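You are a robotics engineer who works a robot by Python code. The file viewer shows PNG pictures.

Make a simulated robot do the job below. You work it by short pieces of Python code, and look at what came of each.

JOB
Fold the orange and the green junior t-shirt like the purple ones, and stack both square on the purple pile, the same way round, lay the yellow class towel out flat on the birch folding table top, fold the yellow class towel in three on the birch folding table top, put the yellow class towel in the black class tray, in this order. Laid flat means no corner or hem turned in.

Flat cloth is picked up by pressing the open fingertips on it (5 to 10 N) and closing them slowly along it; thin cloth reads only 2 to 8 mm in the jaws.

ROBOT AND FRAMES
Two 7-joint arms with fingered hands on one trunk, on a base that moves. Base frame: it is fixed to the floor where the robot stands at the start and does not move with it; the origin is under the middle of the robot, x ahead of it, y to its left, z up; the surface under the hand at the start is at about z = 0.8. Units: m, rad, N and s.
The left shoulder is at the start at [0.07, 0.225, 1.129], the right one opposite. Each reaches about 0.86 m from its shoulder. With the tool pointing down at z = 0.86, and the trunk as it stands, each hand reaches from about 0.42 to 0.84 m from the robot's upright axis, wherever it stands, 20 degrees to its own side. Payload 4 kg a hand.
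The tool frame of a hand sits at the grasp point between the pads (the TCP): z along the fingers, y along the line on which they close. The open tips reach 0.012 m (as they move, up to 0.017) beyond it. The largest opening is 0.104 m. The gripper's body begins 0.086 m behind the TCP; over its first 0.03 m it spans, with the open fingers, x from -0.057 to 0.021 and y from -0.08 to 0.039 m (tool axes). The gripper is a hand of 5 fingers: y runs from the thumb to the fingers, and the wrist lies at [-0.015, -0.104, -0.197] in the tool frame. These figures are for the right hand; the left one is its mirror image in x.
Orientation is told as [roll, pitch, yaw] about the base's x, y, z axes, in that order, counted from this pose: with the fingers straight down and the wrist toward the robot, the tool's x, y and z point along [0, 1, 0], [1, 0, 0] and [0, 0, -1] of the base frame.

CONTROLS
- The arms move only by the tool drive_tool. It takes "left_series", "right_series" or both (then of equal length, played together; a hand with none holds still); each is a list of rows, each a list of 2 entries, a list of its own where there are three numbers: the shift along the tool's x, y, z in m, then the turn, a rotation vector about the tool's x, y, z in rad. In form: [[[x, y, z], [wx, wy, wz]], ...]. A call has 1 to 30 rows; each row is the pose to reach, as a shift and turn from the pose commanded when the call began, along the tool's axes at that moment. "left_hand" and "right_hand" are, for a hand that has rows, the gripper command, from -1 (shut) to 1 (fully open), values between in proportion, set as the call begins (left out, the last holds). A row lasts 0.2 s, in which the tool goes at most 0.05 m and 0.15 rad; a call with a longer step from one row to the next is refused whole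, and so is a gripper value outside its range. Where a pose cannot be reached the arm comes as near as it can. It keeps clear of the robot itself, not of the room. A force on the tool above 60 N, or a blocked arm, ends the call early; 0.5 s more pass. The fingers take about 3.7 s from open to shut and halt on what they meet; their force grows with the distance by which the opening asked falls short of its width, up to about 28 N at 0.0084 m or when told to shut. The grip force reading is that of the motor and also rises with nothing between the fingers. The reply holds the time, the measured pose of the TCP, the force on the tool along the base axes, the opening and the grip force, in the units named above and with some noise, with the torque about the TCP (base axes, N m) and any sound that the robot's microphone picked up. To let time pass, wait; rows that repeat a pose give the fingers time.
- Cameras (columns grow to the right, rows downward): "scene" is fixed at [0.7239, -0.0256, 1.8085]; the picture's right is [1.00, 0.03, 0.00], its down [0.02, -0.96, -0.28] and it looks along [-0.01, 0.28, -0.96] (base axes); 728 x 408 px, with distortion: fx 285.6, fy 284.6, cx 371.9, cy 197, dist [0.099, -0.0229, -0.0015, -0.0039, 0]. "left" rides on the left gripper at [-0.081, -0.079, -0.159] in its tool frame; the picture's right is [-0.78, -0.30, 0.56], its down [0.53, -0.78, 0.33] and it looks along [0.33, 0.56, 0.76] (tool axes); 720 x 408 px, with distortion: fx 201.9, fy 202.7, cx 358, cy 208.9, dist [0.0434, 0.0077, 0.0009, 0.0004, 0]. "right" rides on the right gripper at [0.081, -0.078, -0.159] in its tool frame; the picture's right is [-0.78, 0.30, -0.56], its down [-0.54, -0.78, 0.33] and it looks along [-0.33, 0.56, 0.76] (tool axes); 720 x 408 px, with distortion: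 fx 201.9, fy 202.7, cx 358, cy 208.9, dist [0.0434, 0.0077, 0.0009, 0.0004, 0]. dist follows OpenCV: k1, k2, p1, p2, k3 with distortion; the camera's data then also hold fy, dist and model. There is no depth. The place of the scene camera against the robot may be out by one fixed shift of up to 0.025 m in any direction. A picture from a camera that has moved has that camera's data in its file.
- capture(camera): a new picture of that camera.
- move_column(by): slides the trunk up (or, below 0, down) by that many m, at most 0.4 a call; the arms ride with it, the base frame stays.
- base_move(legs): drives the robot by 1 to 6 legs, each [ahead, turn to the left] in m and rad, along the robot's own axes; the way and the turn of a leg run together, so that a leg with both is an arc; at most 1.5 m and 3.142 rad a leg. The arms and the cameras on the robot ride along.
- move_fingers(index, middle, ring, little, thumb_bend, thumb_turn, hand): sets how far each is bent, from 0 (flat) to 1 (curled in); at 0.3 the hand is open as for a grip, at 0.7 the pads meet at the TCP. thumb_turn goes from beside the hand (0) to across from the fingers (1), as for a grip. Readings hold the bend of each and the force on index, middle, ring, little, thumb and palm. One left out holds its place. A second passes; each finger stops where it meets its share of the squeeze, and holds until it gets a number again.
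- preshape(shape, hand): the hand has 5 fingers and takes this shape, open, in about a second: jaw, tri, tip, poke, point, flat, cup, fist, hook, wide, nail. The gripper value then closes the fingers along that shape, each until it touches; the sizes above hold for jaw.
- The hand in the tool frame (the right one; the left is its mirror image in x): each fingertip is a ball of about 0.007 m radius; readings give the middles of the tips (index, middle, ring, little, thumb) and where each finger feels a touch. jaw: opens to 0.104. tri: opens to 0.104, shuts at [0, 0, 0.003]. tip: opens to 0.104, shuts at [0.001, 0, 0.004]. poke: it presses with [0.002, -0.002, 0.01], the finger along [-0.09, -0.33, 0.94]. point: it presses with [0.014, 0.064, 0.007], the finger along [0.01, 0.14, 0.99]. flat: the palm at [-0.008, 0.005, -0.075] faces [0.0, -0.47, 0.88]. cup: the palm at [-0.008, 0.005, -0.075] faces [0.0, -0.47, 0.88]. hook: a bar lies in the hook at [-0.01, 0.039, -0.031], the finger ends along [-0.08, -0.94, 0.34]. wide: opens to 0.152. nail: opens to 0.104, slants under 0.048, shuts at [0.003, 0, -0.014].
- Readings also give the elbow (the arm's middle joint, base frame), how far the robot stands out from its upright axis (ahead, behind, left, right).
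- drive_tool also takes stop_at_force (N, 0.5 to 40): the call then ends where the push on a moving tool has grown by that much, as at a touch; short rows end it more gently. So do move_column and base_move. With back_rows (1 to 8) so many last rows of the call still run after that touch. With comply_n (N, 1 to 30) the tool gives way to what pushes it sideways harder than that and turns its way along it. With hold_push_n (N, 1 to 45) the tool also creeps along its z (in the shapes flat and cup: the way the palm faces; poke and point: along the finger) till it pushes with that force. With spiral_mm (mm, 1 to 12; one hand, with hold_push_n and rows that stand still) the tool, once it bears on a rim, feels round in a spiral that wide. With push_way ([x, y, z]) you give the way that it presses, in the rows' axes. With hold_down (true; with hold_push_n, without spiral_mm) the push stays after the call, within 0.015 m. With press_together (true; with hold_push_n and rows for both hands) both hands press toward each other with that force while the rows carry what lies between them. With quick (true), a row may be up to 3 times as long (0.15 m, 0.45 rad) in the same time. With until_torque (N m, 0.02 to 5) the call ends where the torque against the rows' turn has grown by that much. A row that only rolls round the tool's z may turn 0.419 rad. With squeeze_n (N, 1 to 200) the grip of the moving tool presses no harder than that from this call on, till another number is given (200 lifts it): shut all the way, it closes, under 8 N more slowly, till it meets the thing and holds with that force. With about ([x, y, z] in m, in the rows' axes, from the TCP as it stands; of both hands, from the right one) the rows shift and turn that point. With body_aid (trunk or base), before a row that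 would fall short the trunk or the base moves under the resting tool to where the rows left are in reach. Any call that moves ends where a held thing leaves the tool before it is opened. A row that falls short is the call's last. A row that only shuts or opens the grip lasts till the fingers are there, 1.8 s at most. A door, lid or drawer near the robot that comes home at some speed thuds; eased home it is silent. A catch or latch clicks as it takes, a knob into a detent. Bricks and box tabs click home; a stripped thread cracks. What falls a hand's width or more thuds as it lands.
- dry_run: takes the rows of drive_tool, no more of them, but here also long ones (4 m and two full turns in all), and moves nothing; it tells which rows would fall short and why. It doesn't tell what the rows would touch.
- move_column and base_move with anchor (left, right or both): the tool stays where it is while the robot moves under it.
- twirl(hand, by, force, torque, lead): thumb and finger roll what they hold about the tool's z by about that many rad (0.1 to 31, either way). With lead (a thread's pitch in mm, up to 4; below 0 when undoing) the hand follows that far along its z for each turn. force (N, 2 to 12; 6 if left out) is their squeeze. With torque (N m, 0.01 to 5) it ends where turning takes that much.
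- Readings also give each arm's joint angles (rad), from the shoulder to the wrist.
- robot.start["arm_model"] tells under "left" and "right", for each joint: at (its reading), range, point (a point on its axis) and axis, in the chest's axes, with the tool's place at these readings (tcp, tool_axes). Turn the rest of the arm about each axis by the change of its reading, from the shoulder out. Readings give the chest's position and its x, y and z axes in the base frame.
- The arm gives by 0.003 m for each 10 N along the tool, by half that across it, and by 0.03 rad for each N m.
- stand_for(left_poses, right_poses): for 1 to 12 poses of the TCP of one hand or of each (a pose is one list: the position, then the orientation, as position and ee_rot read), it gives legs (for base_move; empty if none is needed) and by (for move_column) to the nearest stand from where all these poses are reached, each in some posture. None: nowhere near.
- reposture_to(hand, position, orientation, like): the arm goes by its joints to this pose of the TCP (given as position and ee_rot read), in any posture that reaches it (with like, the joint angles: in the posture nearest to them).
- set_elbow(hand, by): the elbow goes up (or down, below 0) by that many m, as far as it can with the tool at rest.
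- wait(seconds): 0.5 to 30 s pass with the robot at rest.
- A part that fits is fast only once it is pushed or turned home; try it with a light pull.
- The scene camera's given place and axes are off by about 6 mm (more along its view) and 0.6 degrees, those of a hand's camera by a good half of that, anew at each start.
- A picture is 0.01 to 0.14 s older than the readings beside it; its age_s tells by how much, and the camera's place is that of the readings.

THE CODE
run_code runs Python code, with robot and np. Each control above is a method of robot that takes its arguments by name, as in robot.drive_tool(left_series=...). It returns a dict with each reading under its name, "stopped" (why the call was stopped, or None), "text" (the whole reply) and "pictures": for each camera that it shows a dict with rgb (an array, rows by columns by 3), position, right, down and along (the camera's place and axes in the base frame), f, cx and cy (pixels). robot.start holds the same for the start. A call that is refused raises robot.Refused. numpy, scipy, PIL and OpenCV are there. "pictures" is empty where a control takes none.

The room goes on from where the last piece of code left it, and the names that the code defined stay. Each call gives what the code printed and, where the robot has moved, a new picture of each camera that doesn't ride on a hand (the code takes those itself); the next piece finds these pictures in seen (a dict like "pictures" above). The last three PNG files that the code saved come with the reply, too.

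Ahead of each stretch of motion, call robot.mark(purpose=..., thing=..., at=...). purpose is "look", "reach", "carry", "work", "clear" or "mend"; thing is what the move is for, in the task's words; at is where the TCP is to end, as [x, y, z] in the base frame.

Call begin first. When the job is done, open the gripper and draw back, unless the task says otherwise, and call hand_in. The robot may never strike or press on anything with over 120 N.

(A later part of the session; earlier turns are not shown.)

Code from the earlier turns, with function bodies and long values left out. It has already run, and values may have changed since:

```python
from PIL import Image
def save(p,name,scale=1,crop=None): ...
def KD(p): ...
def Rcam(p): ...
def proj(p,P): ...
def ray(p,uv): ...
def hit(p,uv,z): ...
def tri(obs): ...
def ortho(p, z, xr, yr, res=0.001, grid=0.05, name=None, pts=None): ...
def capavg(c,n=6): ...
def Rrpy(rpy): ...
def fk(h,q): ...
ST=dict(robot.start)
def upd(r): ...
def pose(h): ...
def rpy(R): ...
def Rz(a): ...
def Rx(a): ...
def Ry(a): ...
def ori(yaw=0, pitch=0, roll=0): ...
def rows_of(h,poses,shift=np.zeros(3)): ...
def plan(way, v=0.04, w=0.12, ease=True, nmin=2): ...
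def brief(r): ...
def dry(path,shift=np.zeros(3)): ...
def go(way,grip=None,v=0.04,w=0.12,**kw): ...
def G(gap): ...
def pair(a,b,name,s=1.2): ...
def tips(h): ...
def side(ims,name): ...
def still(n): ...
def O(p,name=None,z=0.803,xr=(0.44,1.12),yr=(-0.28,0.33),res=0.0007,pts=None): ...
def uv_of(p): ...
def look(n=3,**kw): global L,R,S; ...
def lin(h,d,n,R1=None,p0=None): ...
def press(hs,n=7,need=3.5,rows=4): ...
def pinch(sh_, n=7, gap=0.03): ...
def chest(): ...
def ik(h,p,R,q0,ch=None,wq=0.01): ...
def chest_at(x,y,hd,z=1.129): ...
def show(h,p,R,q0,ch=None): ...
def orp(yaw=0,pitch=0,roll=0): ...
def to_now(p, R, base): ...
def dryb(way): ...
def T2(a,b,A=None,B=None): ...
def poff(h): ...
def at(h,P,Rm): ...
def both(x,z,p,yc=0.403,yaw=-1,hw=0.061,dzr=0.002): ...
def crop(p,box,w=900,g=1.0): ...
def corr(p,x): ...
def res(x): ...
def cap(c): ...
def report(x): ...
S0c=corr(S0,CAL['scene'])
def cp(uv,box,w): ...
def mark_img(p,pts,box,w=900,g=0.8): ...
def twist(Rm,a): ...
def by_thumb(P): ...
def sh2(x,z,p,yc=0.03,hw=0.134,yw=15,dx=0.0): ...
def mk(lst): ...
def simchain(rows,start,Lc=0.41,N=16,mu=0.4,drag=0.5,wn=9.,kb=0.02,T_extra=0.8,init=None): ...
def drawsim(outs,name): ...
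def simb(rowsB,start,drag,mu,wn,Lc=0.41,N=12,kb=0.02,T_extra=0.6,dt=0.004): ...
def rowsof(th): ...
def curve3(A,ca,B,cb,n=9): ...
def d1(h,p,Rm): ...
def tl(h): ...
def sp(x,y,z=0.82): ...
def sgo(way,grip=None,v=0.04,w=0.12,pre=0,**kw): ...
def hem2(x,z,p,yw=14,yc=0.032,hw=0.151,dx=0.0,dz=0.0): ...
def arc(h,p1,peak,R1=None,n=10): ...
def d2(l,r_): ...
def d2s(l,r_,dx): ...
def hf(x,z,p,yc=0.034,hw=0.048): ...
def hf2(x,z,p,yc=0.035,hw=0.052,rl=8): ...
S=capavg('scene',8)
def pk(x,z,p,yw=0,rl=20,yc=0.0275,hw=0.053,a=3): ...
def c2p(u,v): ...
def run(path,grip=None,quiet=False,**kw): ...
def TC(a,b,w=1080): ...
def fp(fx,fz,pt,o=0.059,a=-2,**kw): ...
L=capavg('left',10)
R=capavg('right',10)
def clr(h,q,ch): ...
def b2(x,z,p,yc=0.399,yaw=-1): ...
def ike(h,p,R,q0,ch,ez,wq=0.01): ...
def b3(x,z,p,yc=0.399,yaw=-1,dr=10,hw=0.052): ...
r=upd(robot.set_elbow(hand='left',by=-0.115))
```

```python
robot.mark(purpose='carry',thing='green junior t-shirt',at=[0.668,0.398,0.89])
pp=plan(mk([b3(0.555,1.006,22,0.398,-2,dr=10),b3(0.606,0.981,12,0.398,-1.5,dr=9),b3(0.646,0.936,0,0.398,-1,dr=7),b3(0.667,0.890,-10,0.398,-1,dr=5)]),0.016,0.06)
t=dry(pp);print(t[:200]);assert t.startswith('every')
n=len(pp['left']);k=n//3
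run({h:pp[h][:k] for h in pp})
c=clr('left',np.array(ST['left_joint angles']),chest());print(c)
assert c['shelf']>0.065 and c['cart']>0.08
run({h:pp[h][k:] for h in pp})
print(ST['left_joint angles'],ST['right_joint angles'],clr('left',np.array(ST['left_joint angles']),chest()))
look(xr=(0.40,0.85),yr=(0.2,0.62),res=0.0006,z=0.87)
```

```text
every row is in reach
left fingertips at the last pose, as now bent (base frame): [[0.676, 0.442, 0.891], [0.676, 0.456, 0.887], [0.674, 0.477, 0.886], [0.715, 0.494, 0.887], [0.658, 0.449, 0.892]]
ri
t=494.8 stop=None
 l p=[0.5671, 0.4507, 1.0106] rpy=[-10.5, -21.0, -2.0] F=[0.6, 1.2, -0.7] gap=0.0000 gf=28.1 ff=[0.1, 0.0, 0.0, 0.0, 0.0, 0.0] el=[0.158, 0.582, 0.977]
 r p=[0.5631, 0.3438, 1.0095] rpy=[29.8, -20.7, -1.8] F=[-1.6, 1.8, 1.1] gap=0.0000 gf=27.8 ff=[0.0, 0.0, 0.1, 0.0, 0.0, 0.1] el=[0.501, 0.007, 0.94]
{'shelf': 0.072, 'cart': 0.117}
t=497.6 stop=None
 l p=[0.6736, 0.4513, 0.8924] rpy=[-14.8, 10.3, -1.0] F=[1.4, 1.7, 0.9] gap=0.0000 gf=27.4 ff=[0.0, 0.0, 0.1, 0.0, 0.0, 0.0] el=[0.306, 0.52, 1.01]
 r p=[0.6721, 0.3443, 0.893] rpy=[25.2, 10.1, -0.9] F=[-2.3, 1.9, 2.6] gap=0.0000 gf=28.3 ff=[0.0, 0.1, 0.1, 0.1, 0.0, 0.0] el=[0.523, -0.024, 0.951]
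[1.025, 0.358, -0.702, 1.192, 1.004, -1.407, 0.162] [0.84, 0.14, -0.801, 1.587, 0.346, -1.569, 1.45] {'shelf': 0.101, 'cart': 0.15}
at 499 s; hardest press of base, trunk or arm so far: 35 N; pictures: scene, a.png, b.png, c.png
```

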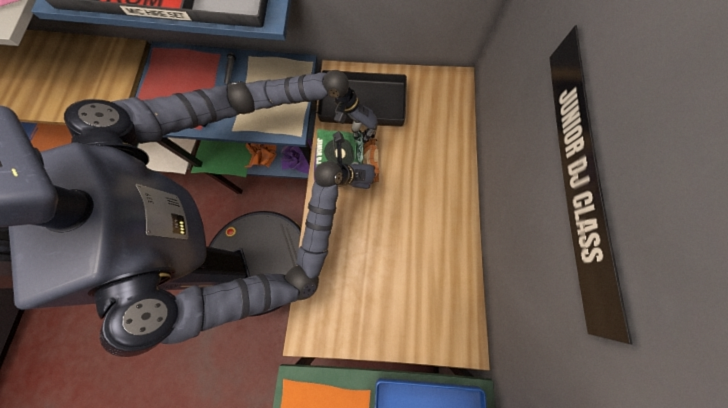

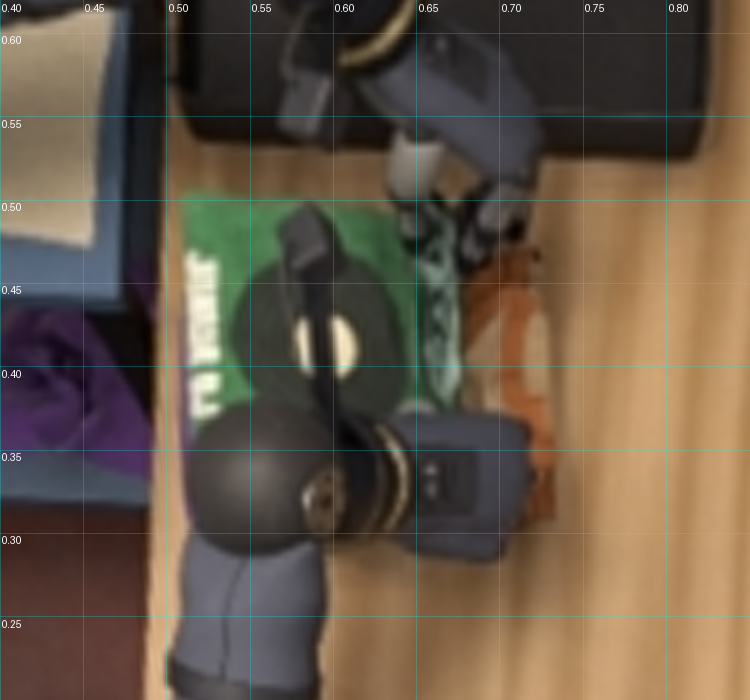

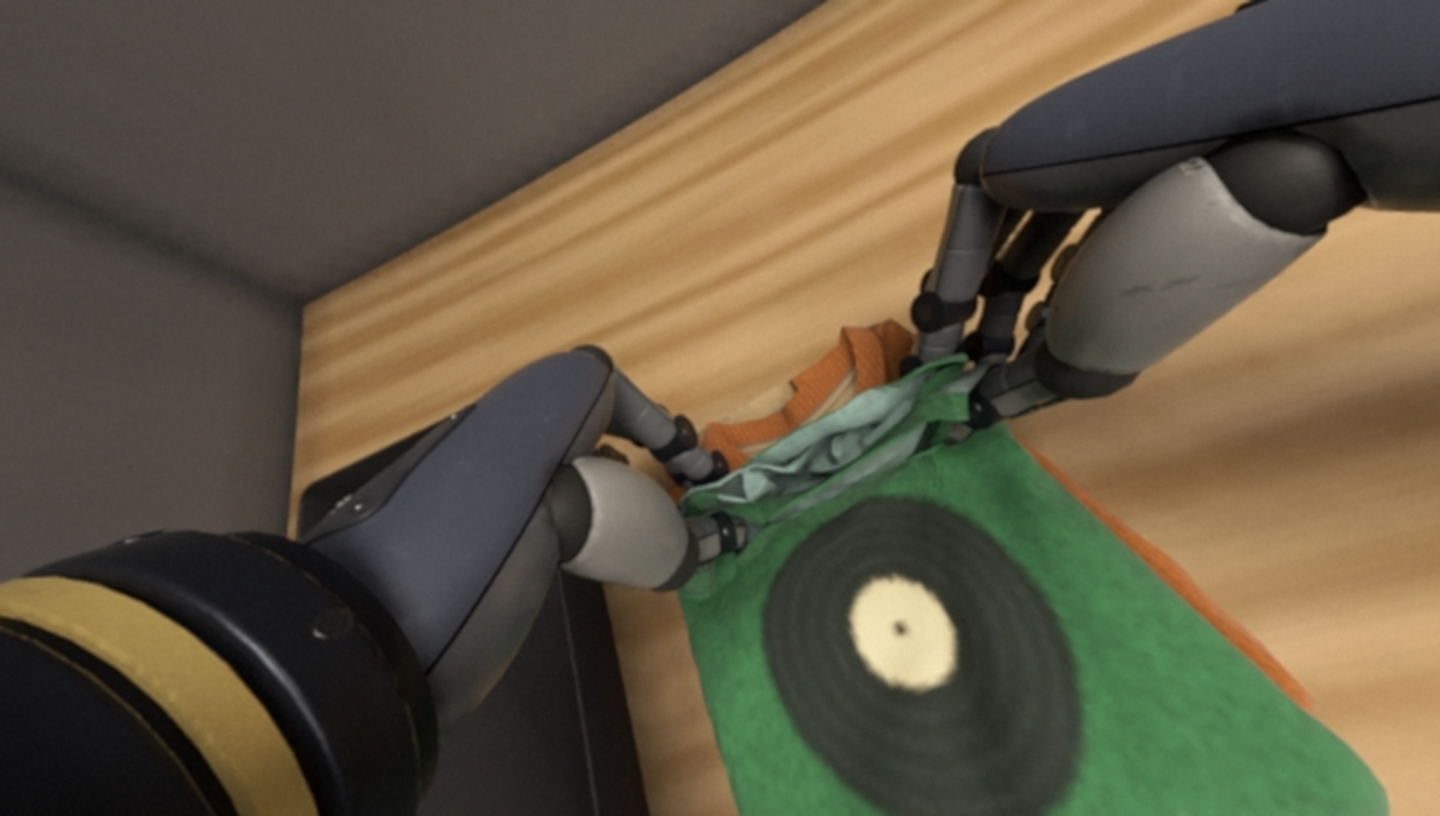

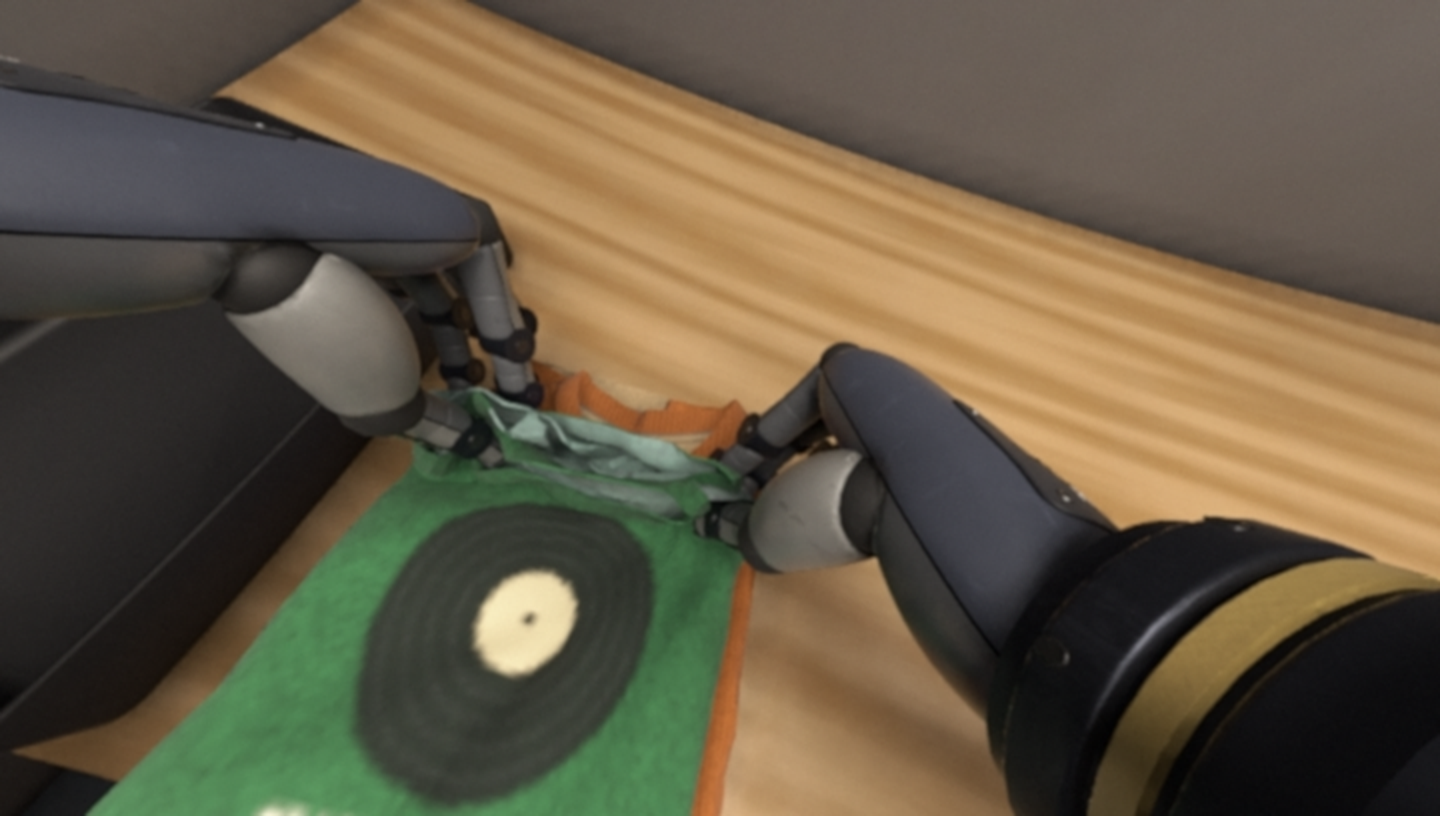

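```python
X=T2((900,628),(529,619));print(np.round(hit(S,np.array([proj(S,X)[0]]),X[2]),3))
Xs,e=tri([(L,np.array([450,314])),(R,np.array([264.5,309.5])),(S,proj(S,np.array([[0.596,0.412,0.87]]))[0])]);print(Xs,e)
O(L,'b.png',z=0.885,xr=(0.45,0.8),yr=(0.26,0.56),res=0.0005);O(R,'c.png',z=0.885,xr=(0.45,0.8),yr=(0.26,0.56),res=0.0005);O(S,'a.png',z=0.885,xr=(0.45,0.8),yr=(0.26,0.56),res=0.0005)
```

```text
[0.5975 0.4042 0.8792] [array([0.2, 0.4]), array([ 0.2, -0.4])]
[[0.598 0.404 0.879]]
[0.59834589 0.40399427 0.88540736] [array([1. , 0.4]), array([-1.3, -0.9]), array([0. , 0.2])]
at 499 s; hardest press of base, trunk or arm so far: 35 N; pictures: b.png, c.png, a.png
```

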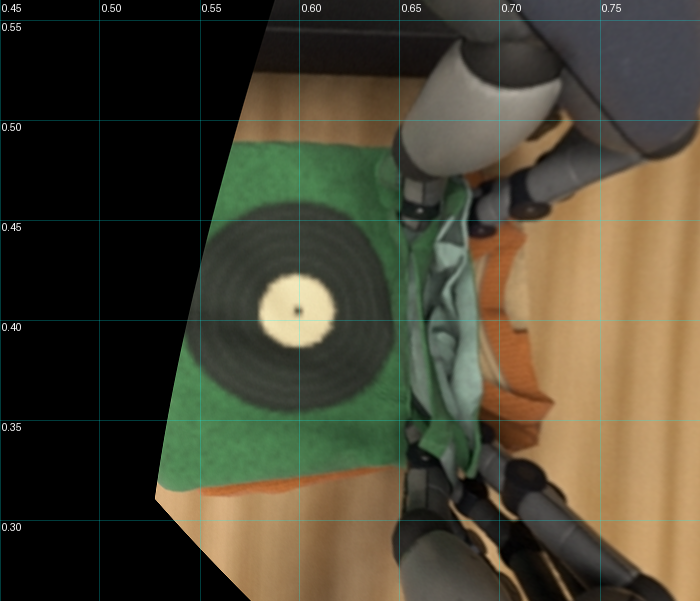

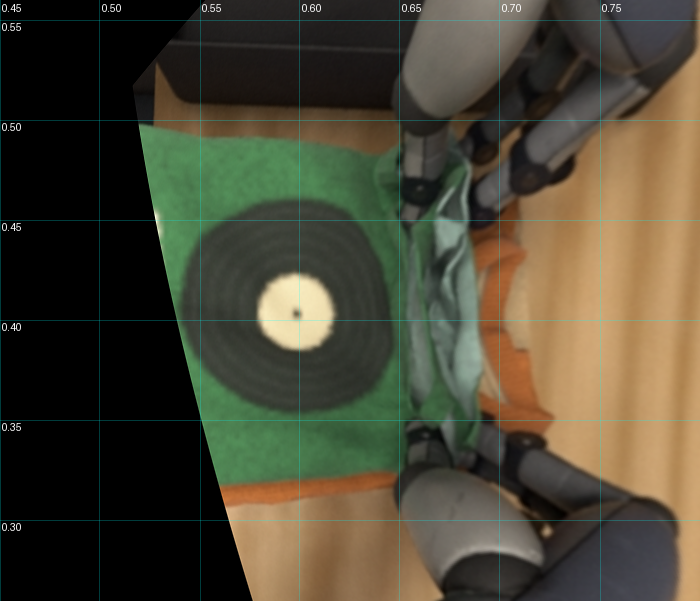

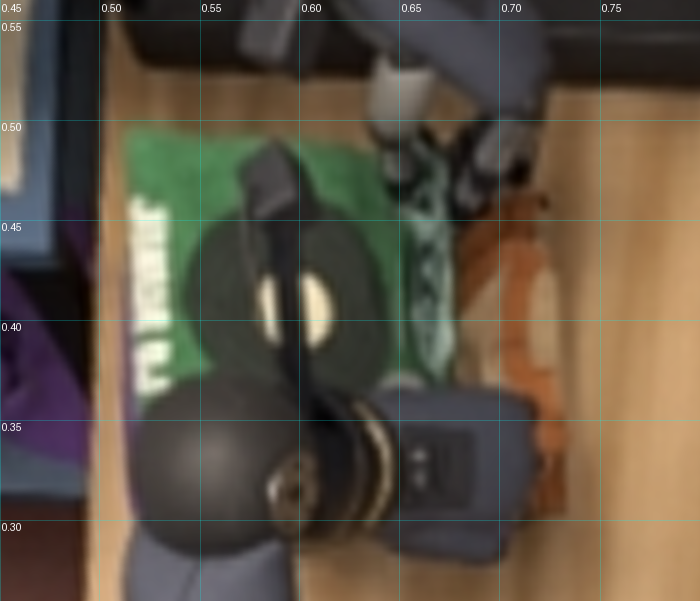

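```python
robot.mark(purpose='clear',thing='green junior t-shirt',at=[0.695,0.398,0.882])
rows=[b3(0.667+0.026*min(1,(i+1)/9),0.888-0.008*min(1,(i+1)/9),-10-3*min(1,(i+1)/9),0.398,-1,dr=5) for i in range(11)]
p2=mk(rows);assert dry(p2).startswith('every')
run(p2,grip={'left':G(0.052),'right':G(0.052)})
print(np.round(tips('left'),3),np.round(tips('right'),3))
look(xr=(0.45,0.8),yr=(0.26,0.56),res=0.0005,z=0.88)
```

```text
t=501.5 stop=None
 l p=[0.6993, 0.4514, 0.8832] rpy=[-15.0, 12.9, -1.0] F=[-1.2, 1.2, 0.1] gap=0.0525 gf=0.2 ff=[0.0, 0.0, 0.1, 0.0, 0.1, 0.1] el=[0.336, 0.499, 1.028]
 r p=[0.6982, 0.344, 0.8832] rpy=[24.9, 12.7, -0.9] F=[-2.5, 2.6, 1.8] gap=0.0520 gf=0.1 ff=[0.0, 0.0, 0.1, 0.0, 0.1, 0.0] el=[0.528, -0.02, 0.958]
[[0.731 0.444 0.874]
 [0.73  0.46  0.869]
 [0.732 0.477 0.868]
 [0.734 0.496 0.876]
 [0.666 0.451 0.887]] [[0.73  0.35  0.874]
 [0.728 0.335 0.867]
 [0.728 0.318 0.864]
 [0.73  0.3   0.868]
 [0.665 0.346 0.888]]
at 502 s; hardest press of base, trunk or arm so far: 35 N; pictures: scene, a.png, b.png, c.png
```

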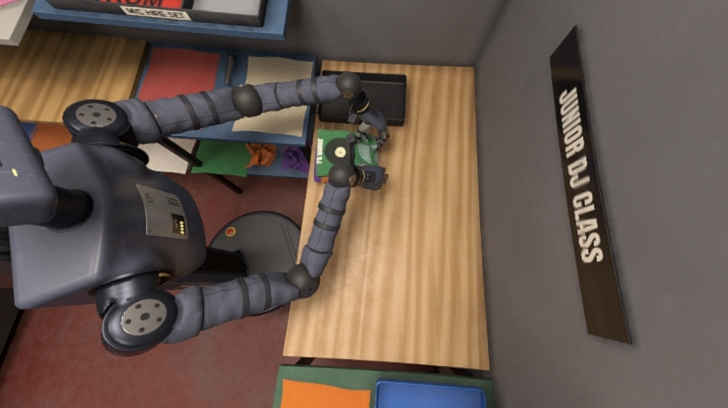

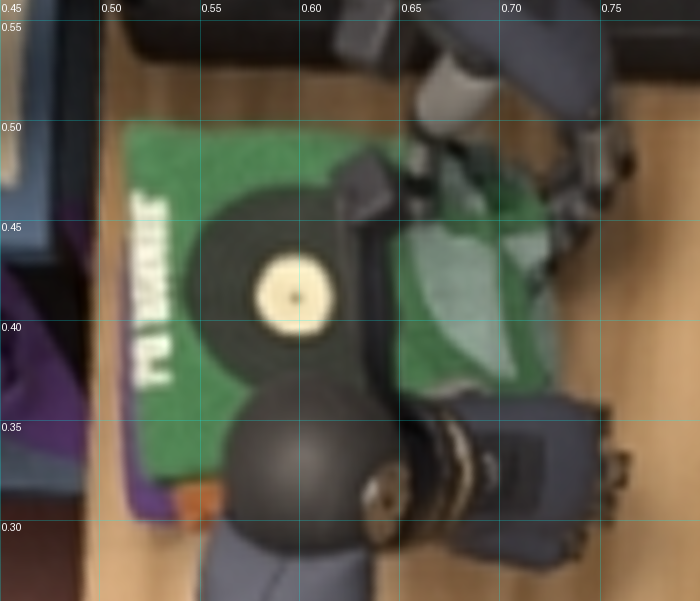

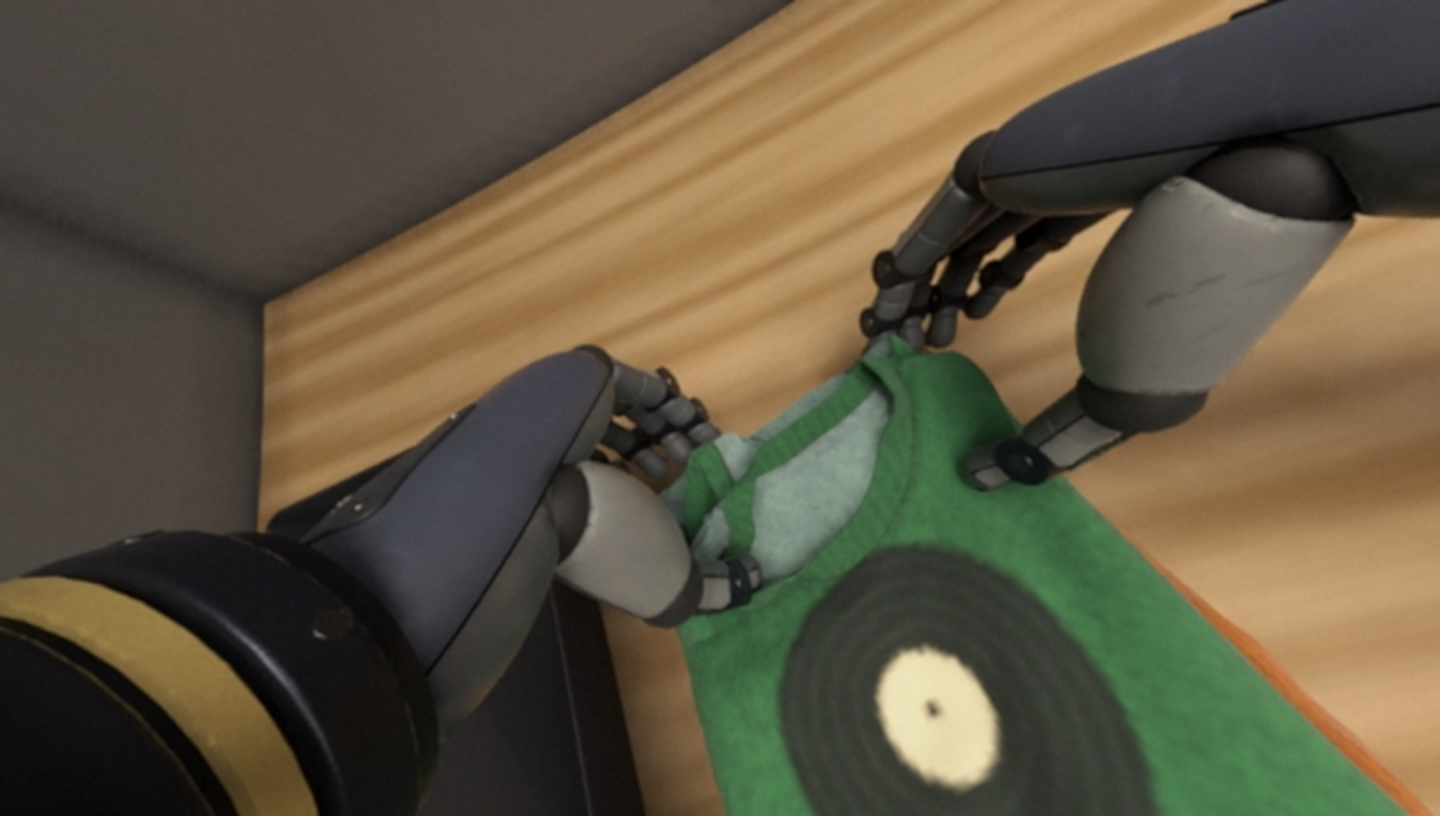

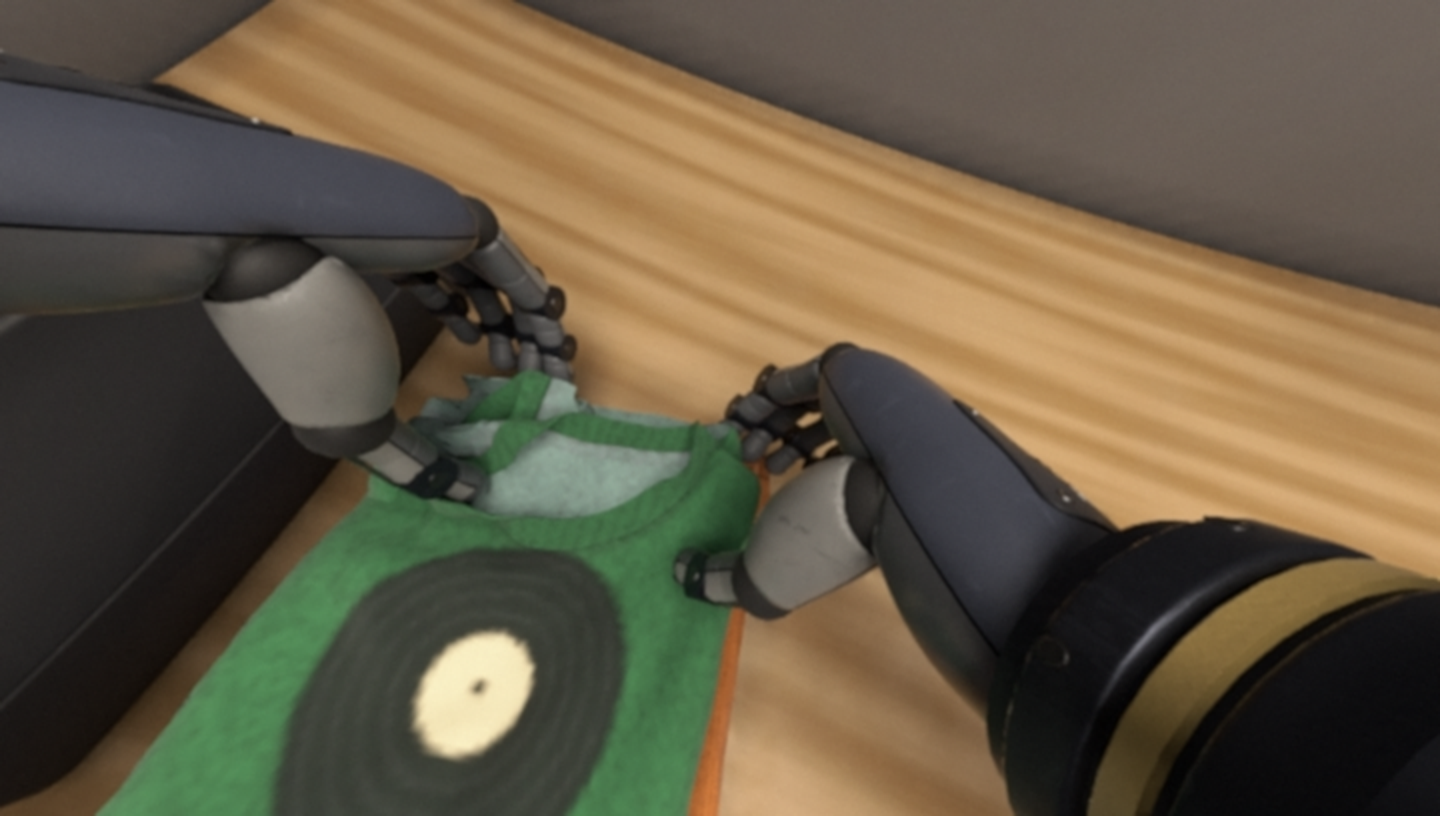

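```python
robot.mark(purpose='work',thing='green junior t-shirt',at=[0.745,0.455,0.88])
pl,Rl=pose('left');pr,Rr=pose('right')
way={'left':[(pl+[0.015,0.003,-0.002],ori(-1,-8,-15)),(pl+[0.05,0.006,-0.004],ori(-1,-4,-15))],'right':[(pr+[0.012,-0.002,0.008],Rr),(pr+[0.02,-0.02,0.035],ori(-1,-5,25))]}
sgo(way,v=0.008,w=0.05)
print(np.round(tips('left'),3)[[0,4]])
look(xr=(0.45,0.8),yr=(0.26,0.56),res=0.0005,z=0.88)
```

```text
t=504.2 stop=None
 l p=[0.7492, 0.457, 0.8789] rpy=[-15.0, 4.5, -1.0] F=[-1.7, 1.3, -0.3] gap=0.0525 gf=0.1 ff=[0.1, 0.0, 0.0, 0.0, 0.0, 0.1] el=[0.355, 0.479, 1.039]
 r p=[0.7177, 0.3236, 0.9181] rpy=[25.0, 5.5, -1.3] F=[-1.8, 1.6, 0.2] gap=0.0520 gf=0.0 ff=[0.0, 0.1, 0.0, 0.0, 0.1, 0.0] el=[0.54, -0.038, 0.968]
[[0.782 0.45  0.874]
 [0.716 0.456 0.878]]
at 504 s; hardest press of base, trunk or arm so far: 35 N; pictures: scene, a.png, b.png, c.png
```

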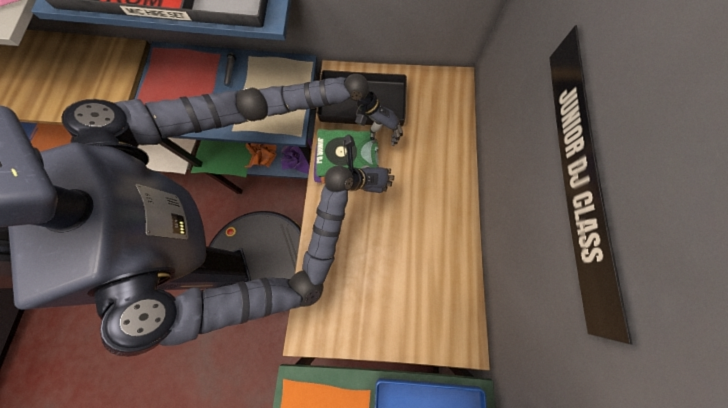

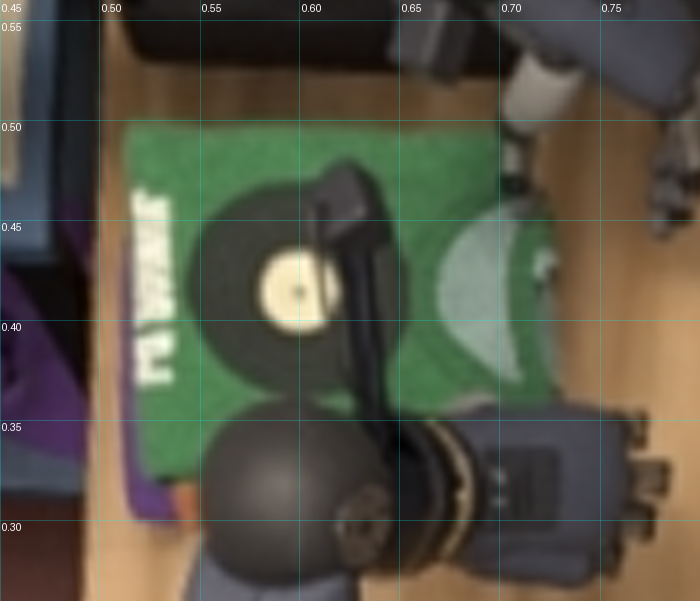

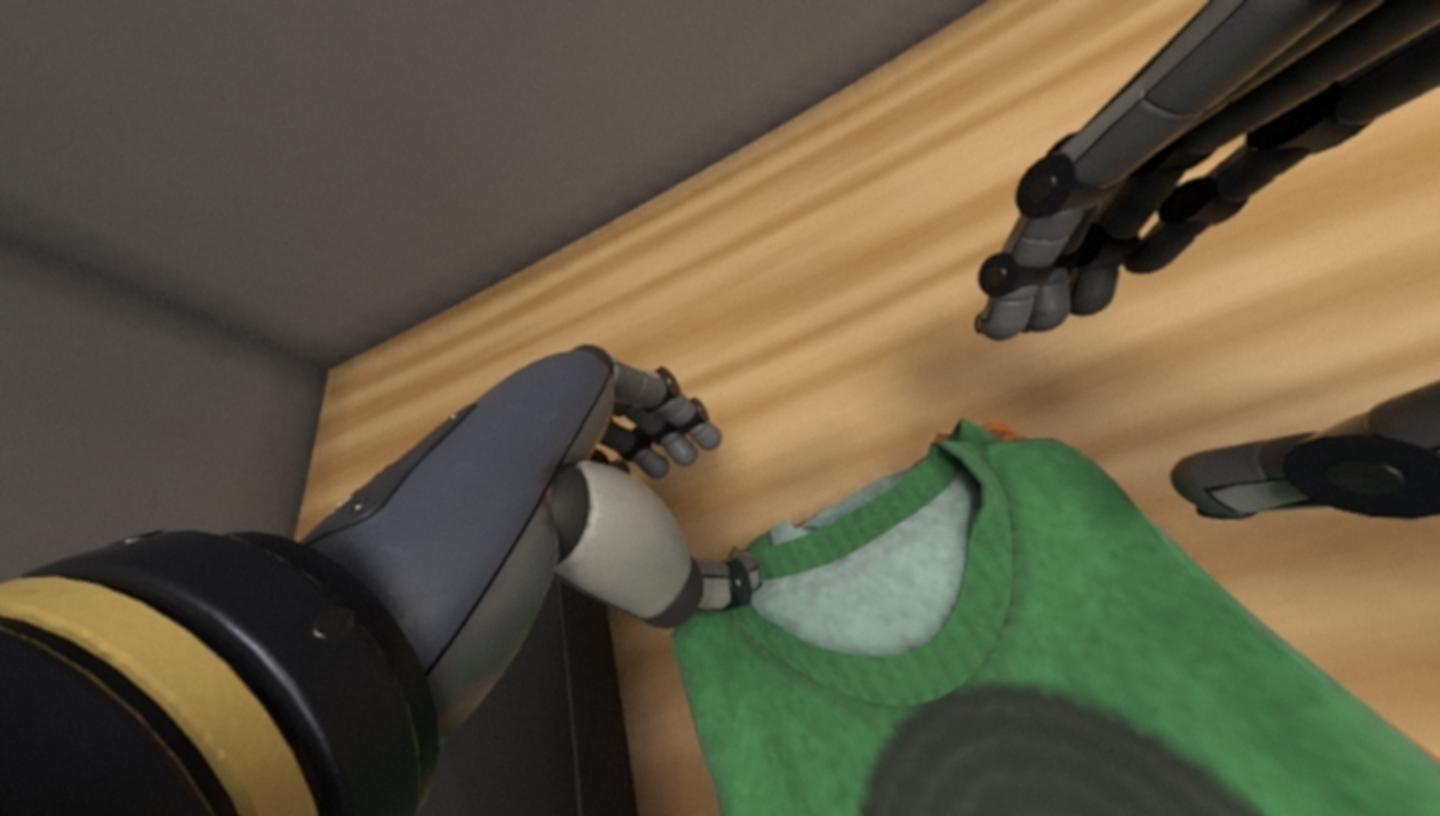

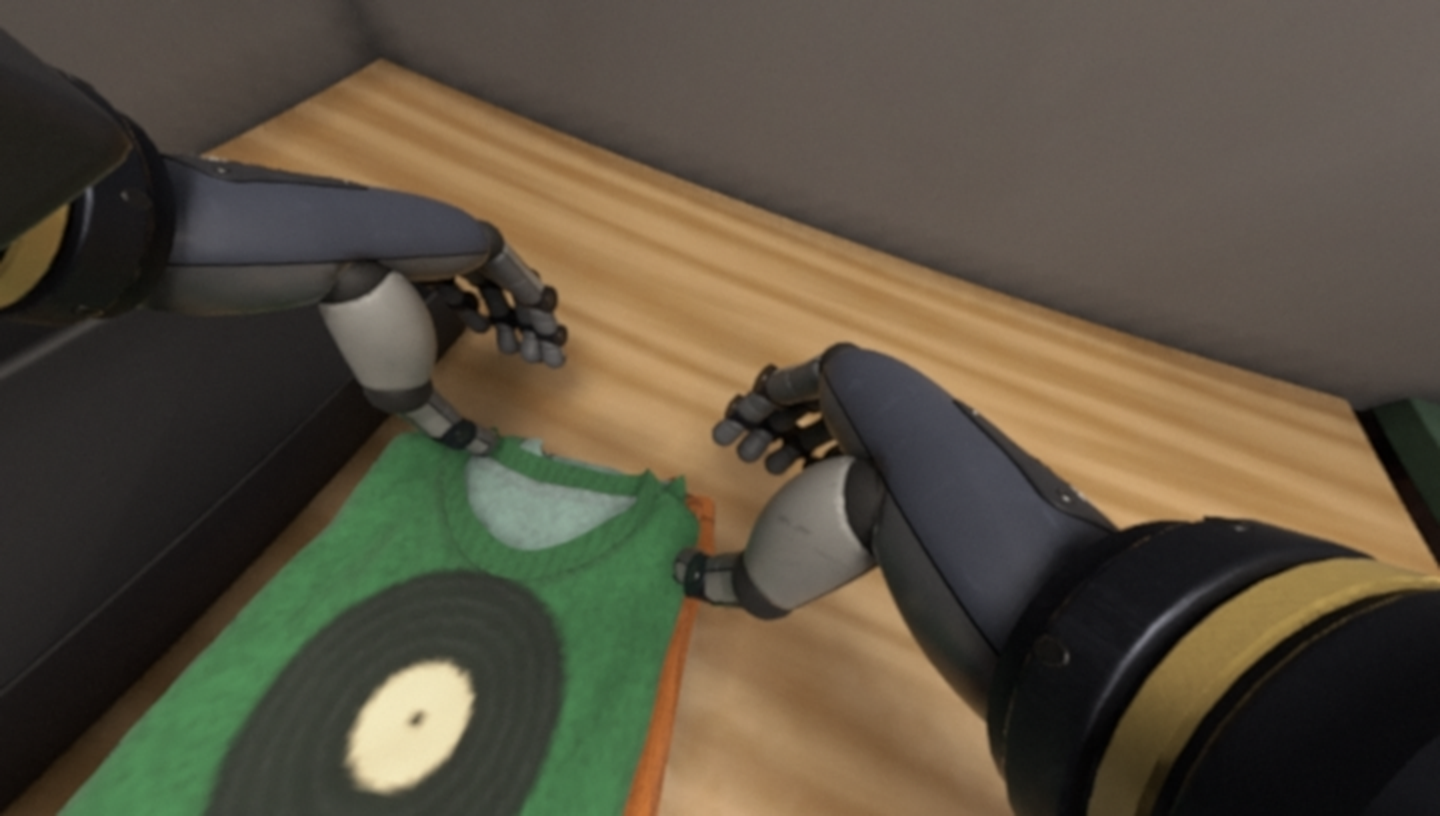

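```python
robot.mark(purpose='clear',thing='green junior t-shirt',at=[0.58,0.36,1.0])
pl,Rl=pose('left');pr,Rr=pose('right')
way={'left':[(pl+[0.005,0,0.03],ori(0,5,-12)),((0.68,0.41,0.98),ori(10,25,-5)),((0.56,0.30,0.98),ori(20,35,0))],
     'right':[(pr+[0.0,-0.05,0.02],ori(5,3,20)),((0.68,0.14,0.97),ori(20,22,10)),((0.63,0.04,0.97),ori(28,35,5))]}
sgo(way,v=0.035,w=0.1)
print(clr('left',np.array(ST['left_joint angles']),chest()))
look(xr=(0.44,0.8),yr=(0.26,0.56),res=0.0005,z=0.87)
Sm=S
```

```text
NOT RUN right hand would fall short: row 12, 13, 14 (row 12: joint 4 at its end (1 is at the shoulder); short by 0.015 m and 0.035 rad; the last pose is in reach with the trunk moved by 0.05 m; with body_aid the robot looks for a place from which the rows are in reach)
left fingertips at the last pose, as now bent (base frame): [[0.589, 0.304, 0.995], [0.584, 0.32, 0.995], [0.577, 0.335, 0.999], [0.565, 0.347, 1.009], [0.535, 0.291, 0.957]]
right fingertips at the last pose, as now bent (base frame): [[0.653, 0.059, 0.986], [0.662, 0.045, 0.985], [0.669, 0.029, 0.987], [0.672, 0.013, 0.997], [0.608, 0.028, 0.947]]
Traceback (most recent call last):
  File "code183", line 5, in <module>
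    sgo(way,v=0.035,w=0.1)
    ~~~^^^^^^^^^^^^^^^^^^^
  File "code103", line 5, in sgo
    if not t.startswith('every'): print('NOT RUN',t);raise SystemError('dry')
                                                     ^^^^^^^^^^^^^^^^^^^^^^^^
SystemError: dry
at 504 s; hardest press of base, trunk or arm so far: 35 N; pictures: scene
```

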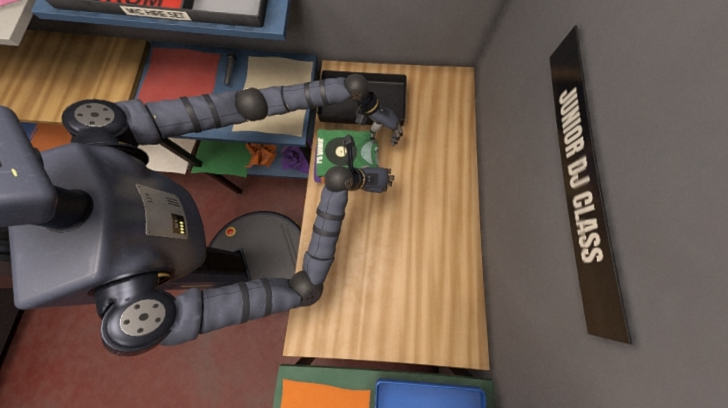

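```python
robot.mark(purpose='clear',thing='green junior t-shirt',at=[0.43,0.32,0.97])
pl,Rl=pose('left');pr,Rr=pose('right')
way={'left':[(pl+[0.004,0,0.03],ori(0,5,-12)),((0.71,0.45,0.97),ori(15,15,-5))],
     'right':[(pr+[0.0,-0.05,0.01],ori(5,5,20)),((0.74,0.17,0.95),ori(24,20,10))]}
sgo(way,v=0.035,w=0.1,quiet=True)
r=upd(robot.base_move(legs=[[-0.30,0]]));brief(r);print(ST['robot x, y, heading'])
look(xr=(0.44,0.8),yr=(0.26,0.56),res=0.0005,z=0.87)
Sm=capavg('scene',8)
box=(170,40,290,160)
im=Image.new('RGB',(1600,800));im.paste(crop(S0c,box,800,0.75),(0,0));im.paste(crop(Sm,box,800,0.75),(800,0));im.save('c.png')
```

```text
t=509.1 stop=None
 l p=[0.4407, 0.3298, 0.9698] rpy=[-5.4, -15.3, 15.3] F=[0.4, 1.3, -0.2] gap=0.0525 gf=0.1 ff=[0.1, 0.0, 0.0, 0.0, 0.0, 0.0] el=[0.019, 0.402, 0.99]
 r p=[0.4712, 0.0499, 0.95] rpy=[9.9, -20.4, 24.0] F=[-0.2, 2.1, 1.2] gap=0.0517 gf=0.1 ff=[0.1, 0.1, 0.0, 0.1, 0.0, 0.1] el=[0.261, -0.343, 0.989]
[-0.1453, -0.043, 0.413]
at 509 s; hardest press of base, trunk or arm so far: 35 N; pictures: scene, a.png, b.png, c.png
```

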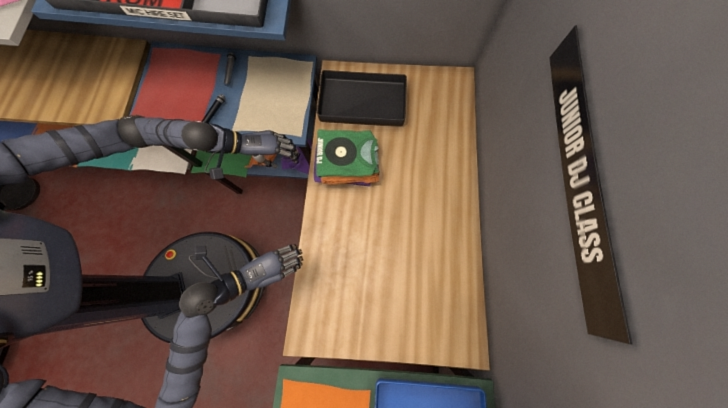

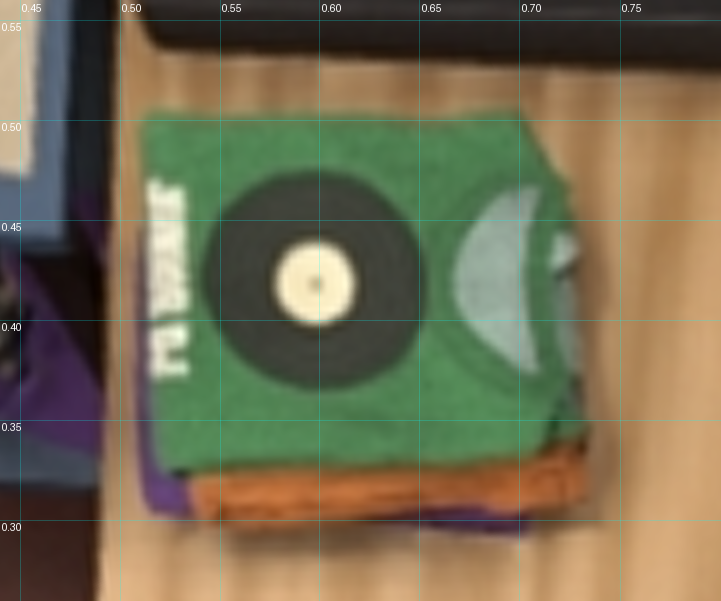

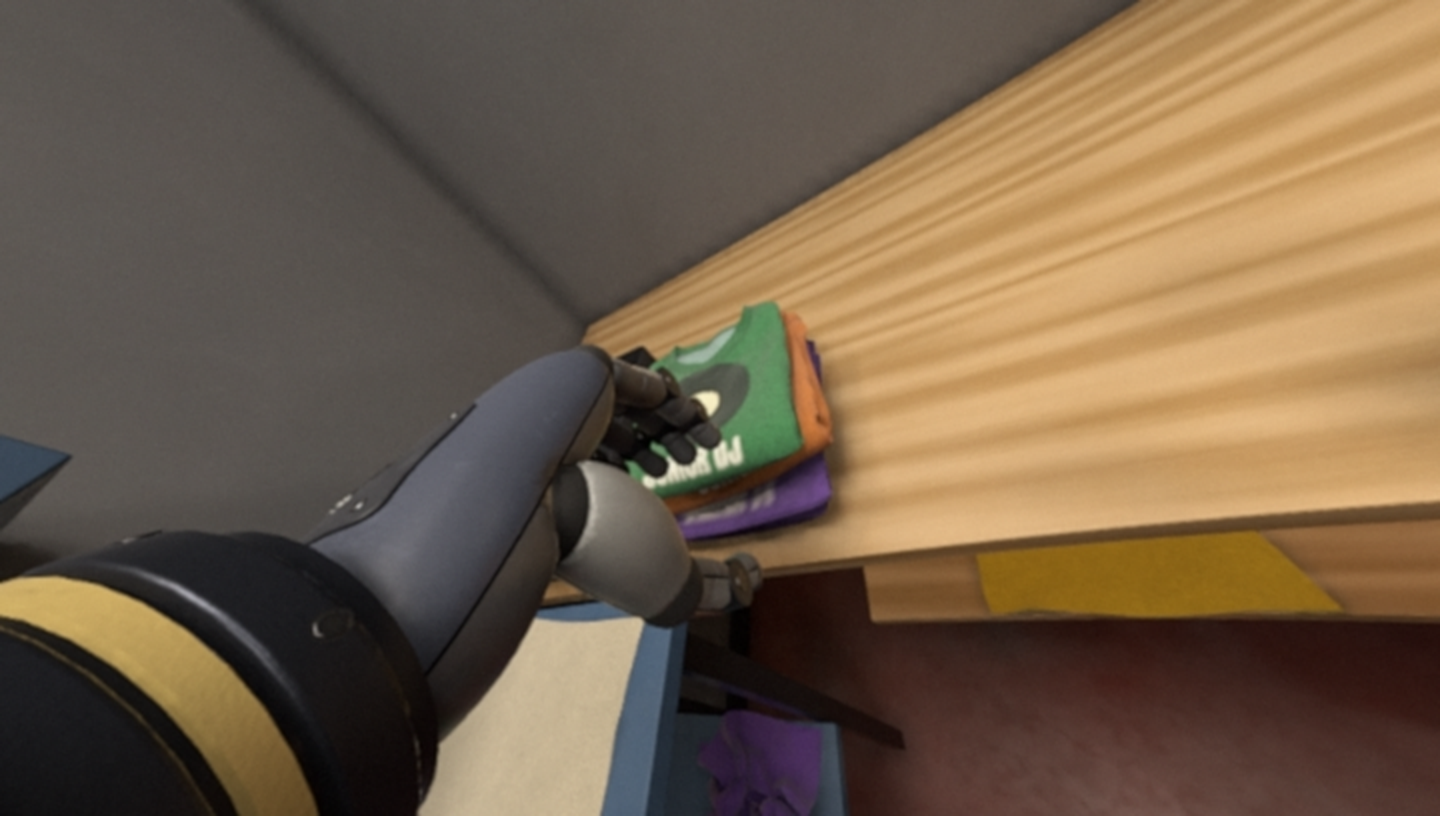

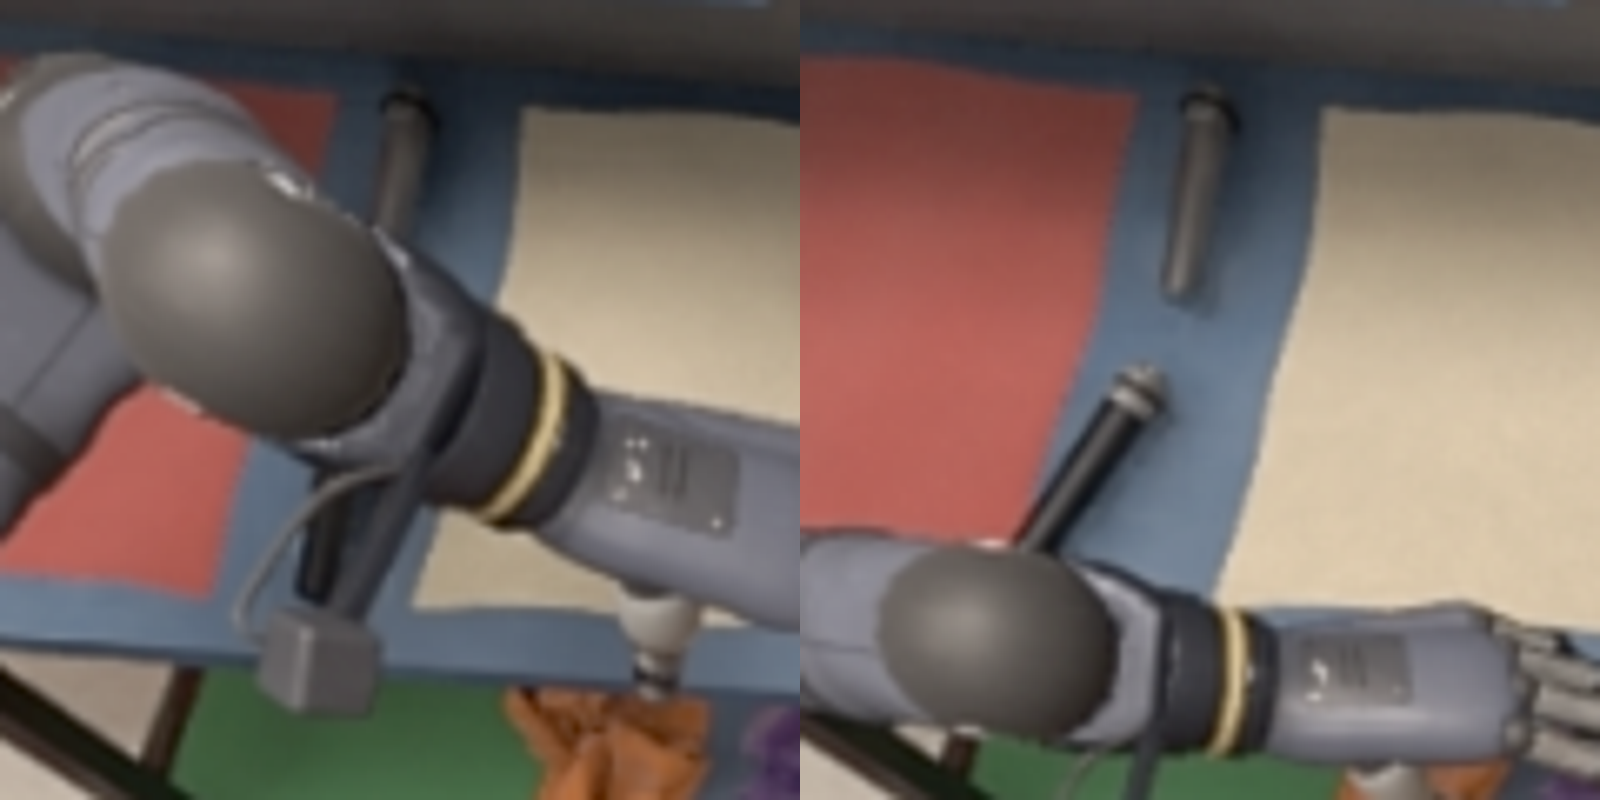

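```python
crop(Sm,(270,110,330,160),900,0.75).save('a.png')
crop(L,(280,280,380,380),800,0.75).save('b.png')
Ltow5,Rtow5=L,R
save(R,'c.png',2)
```

```text
at 509 s; hardest press of base, trunk or arm so far: 35 N; pictures: a.png, b.png, c.png
```

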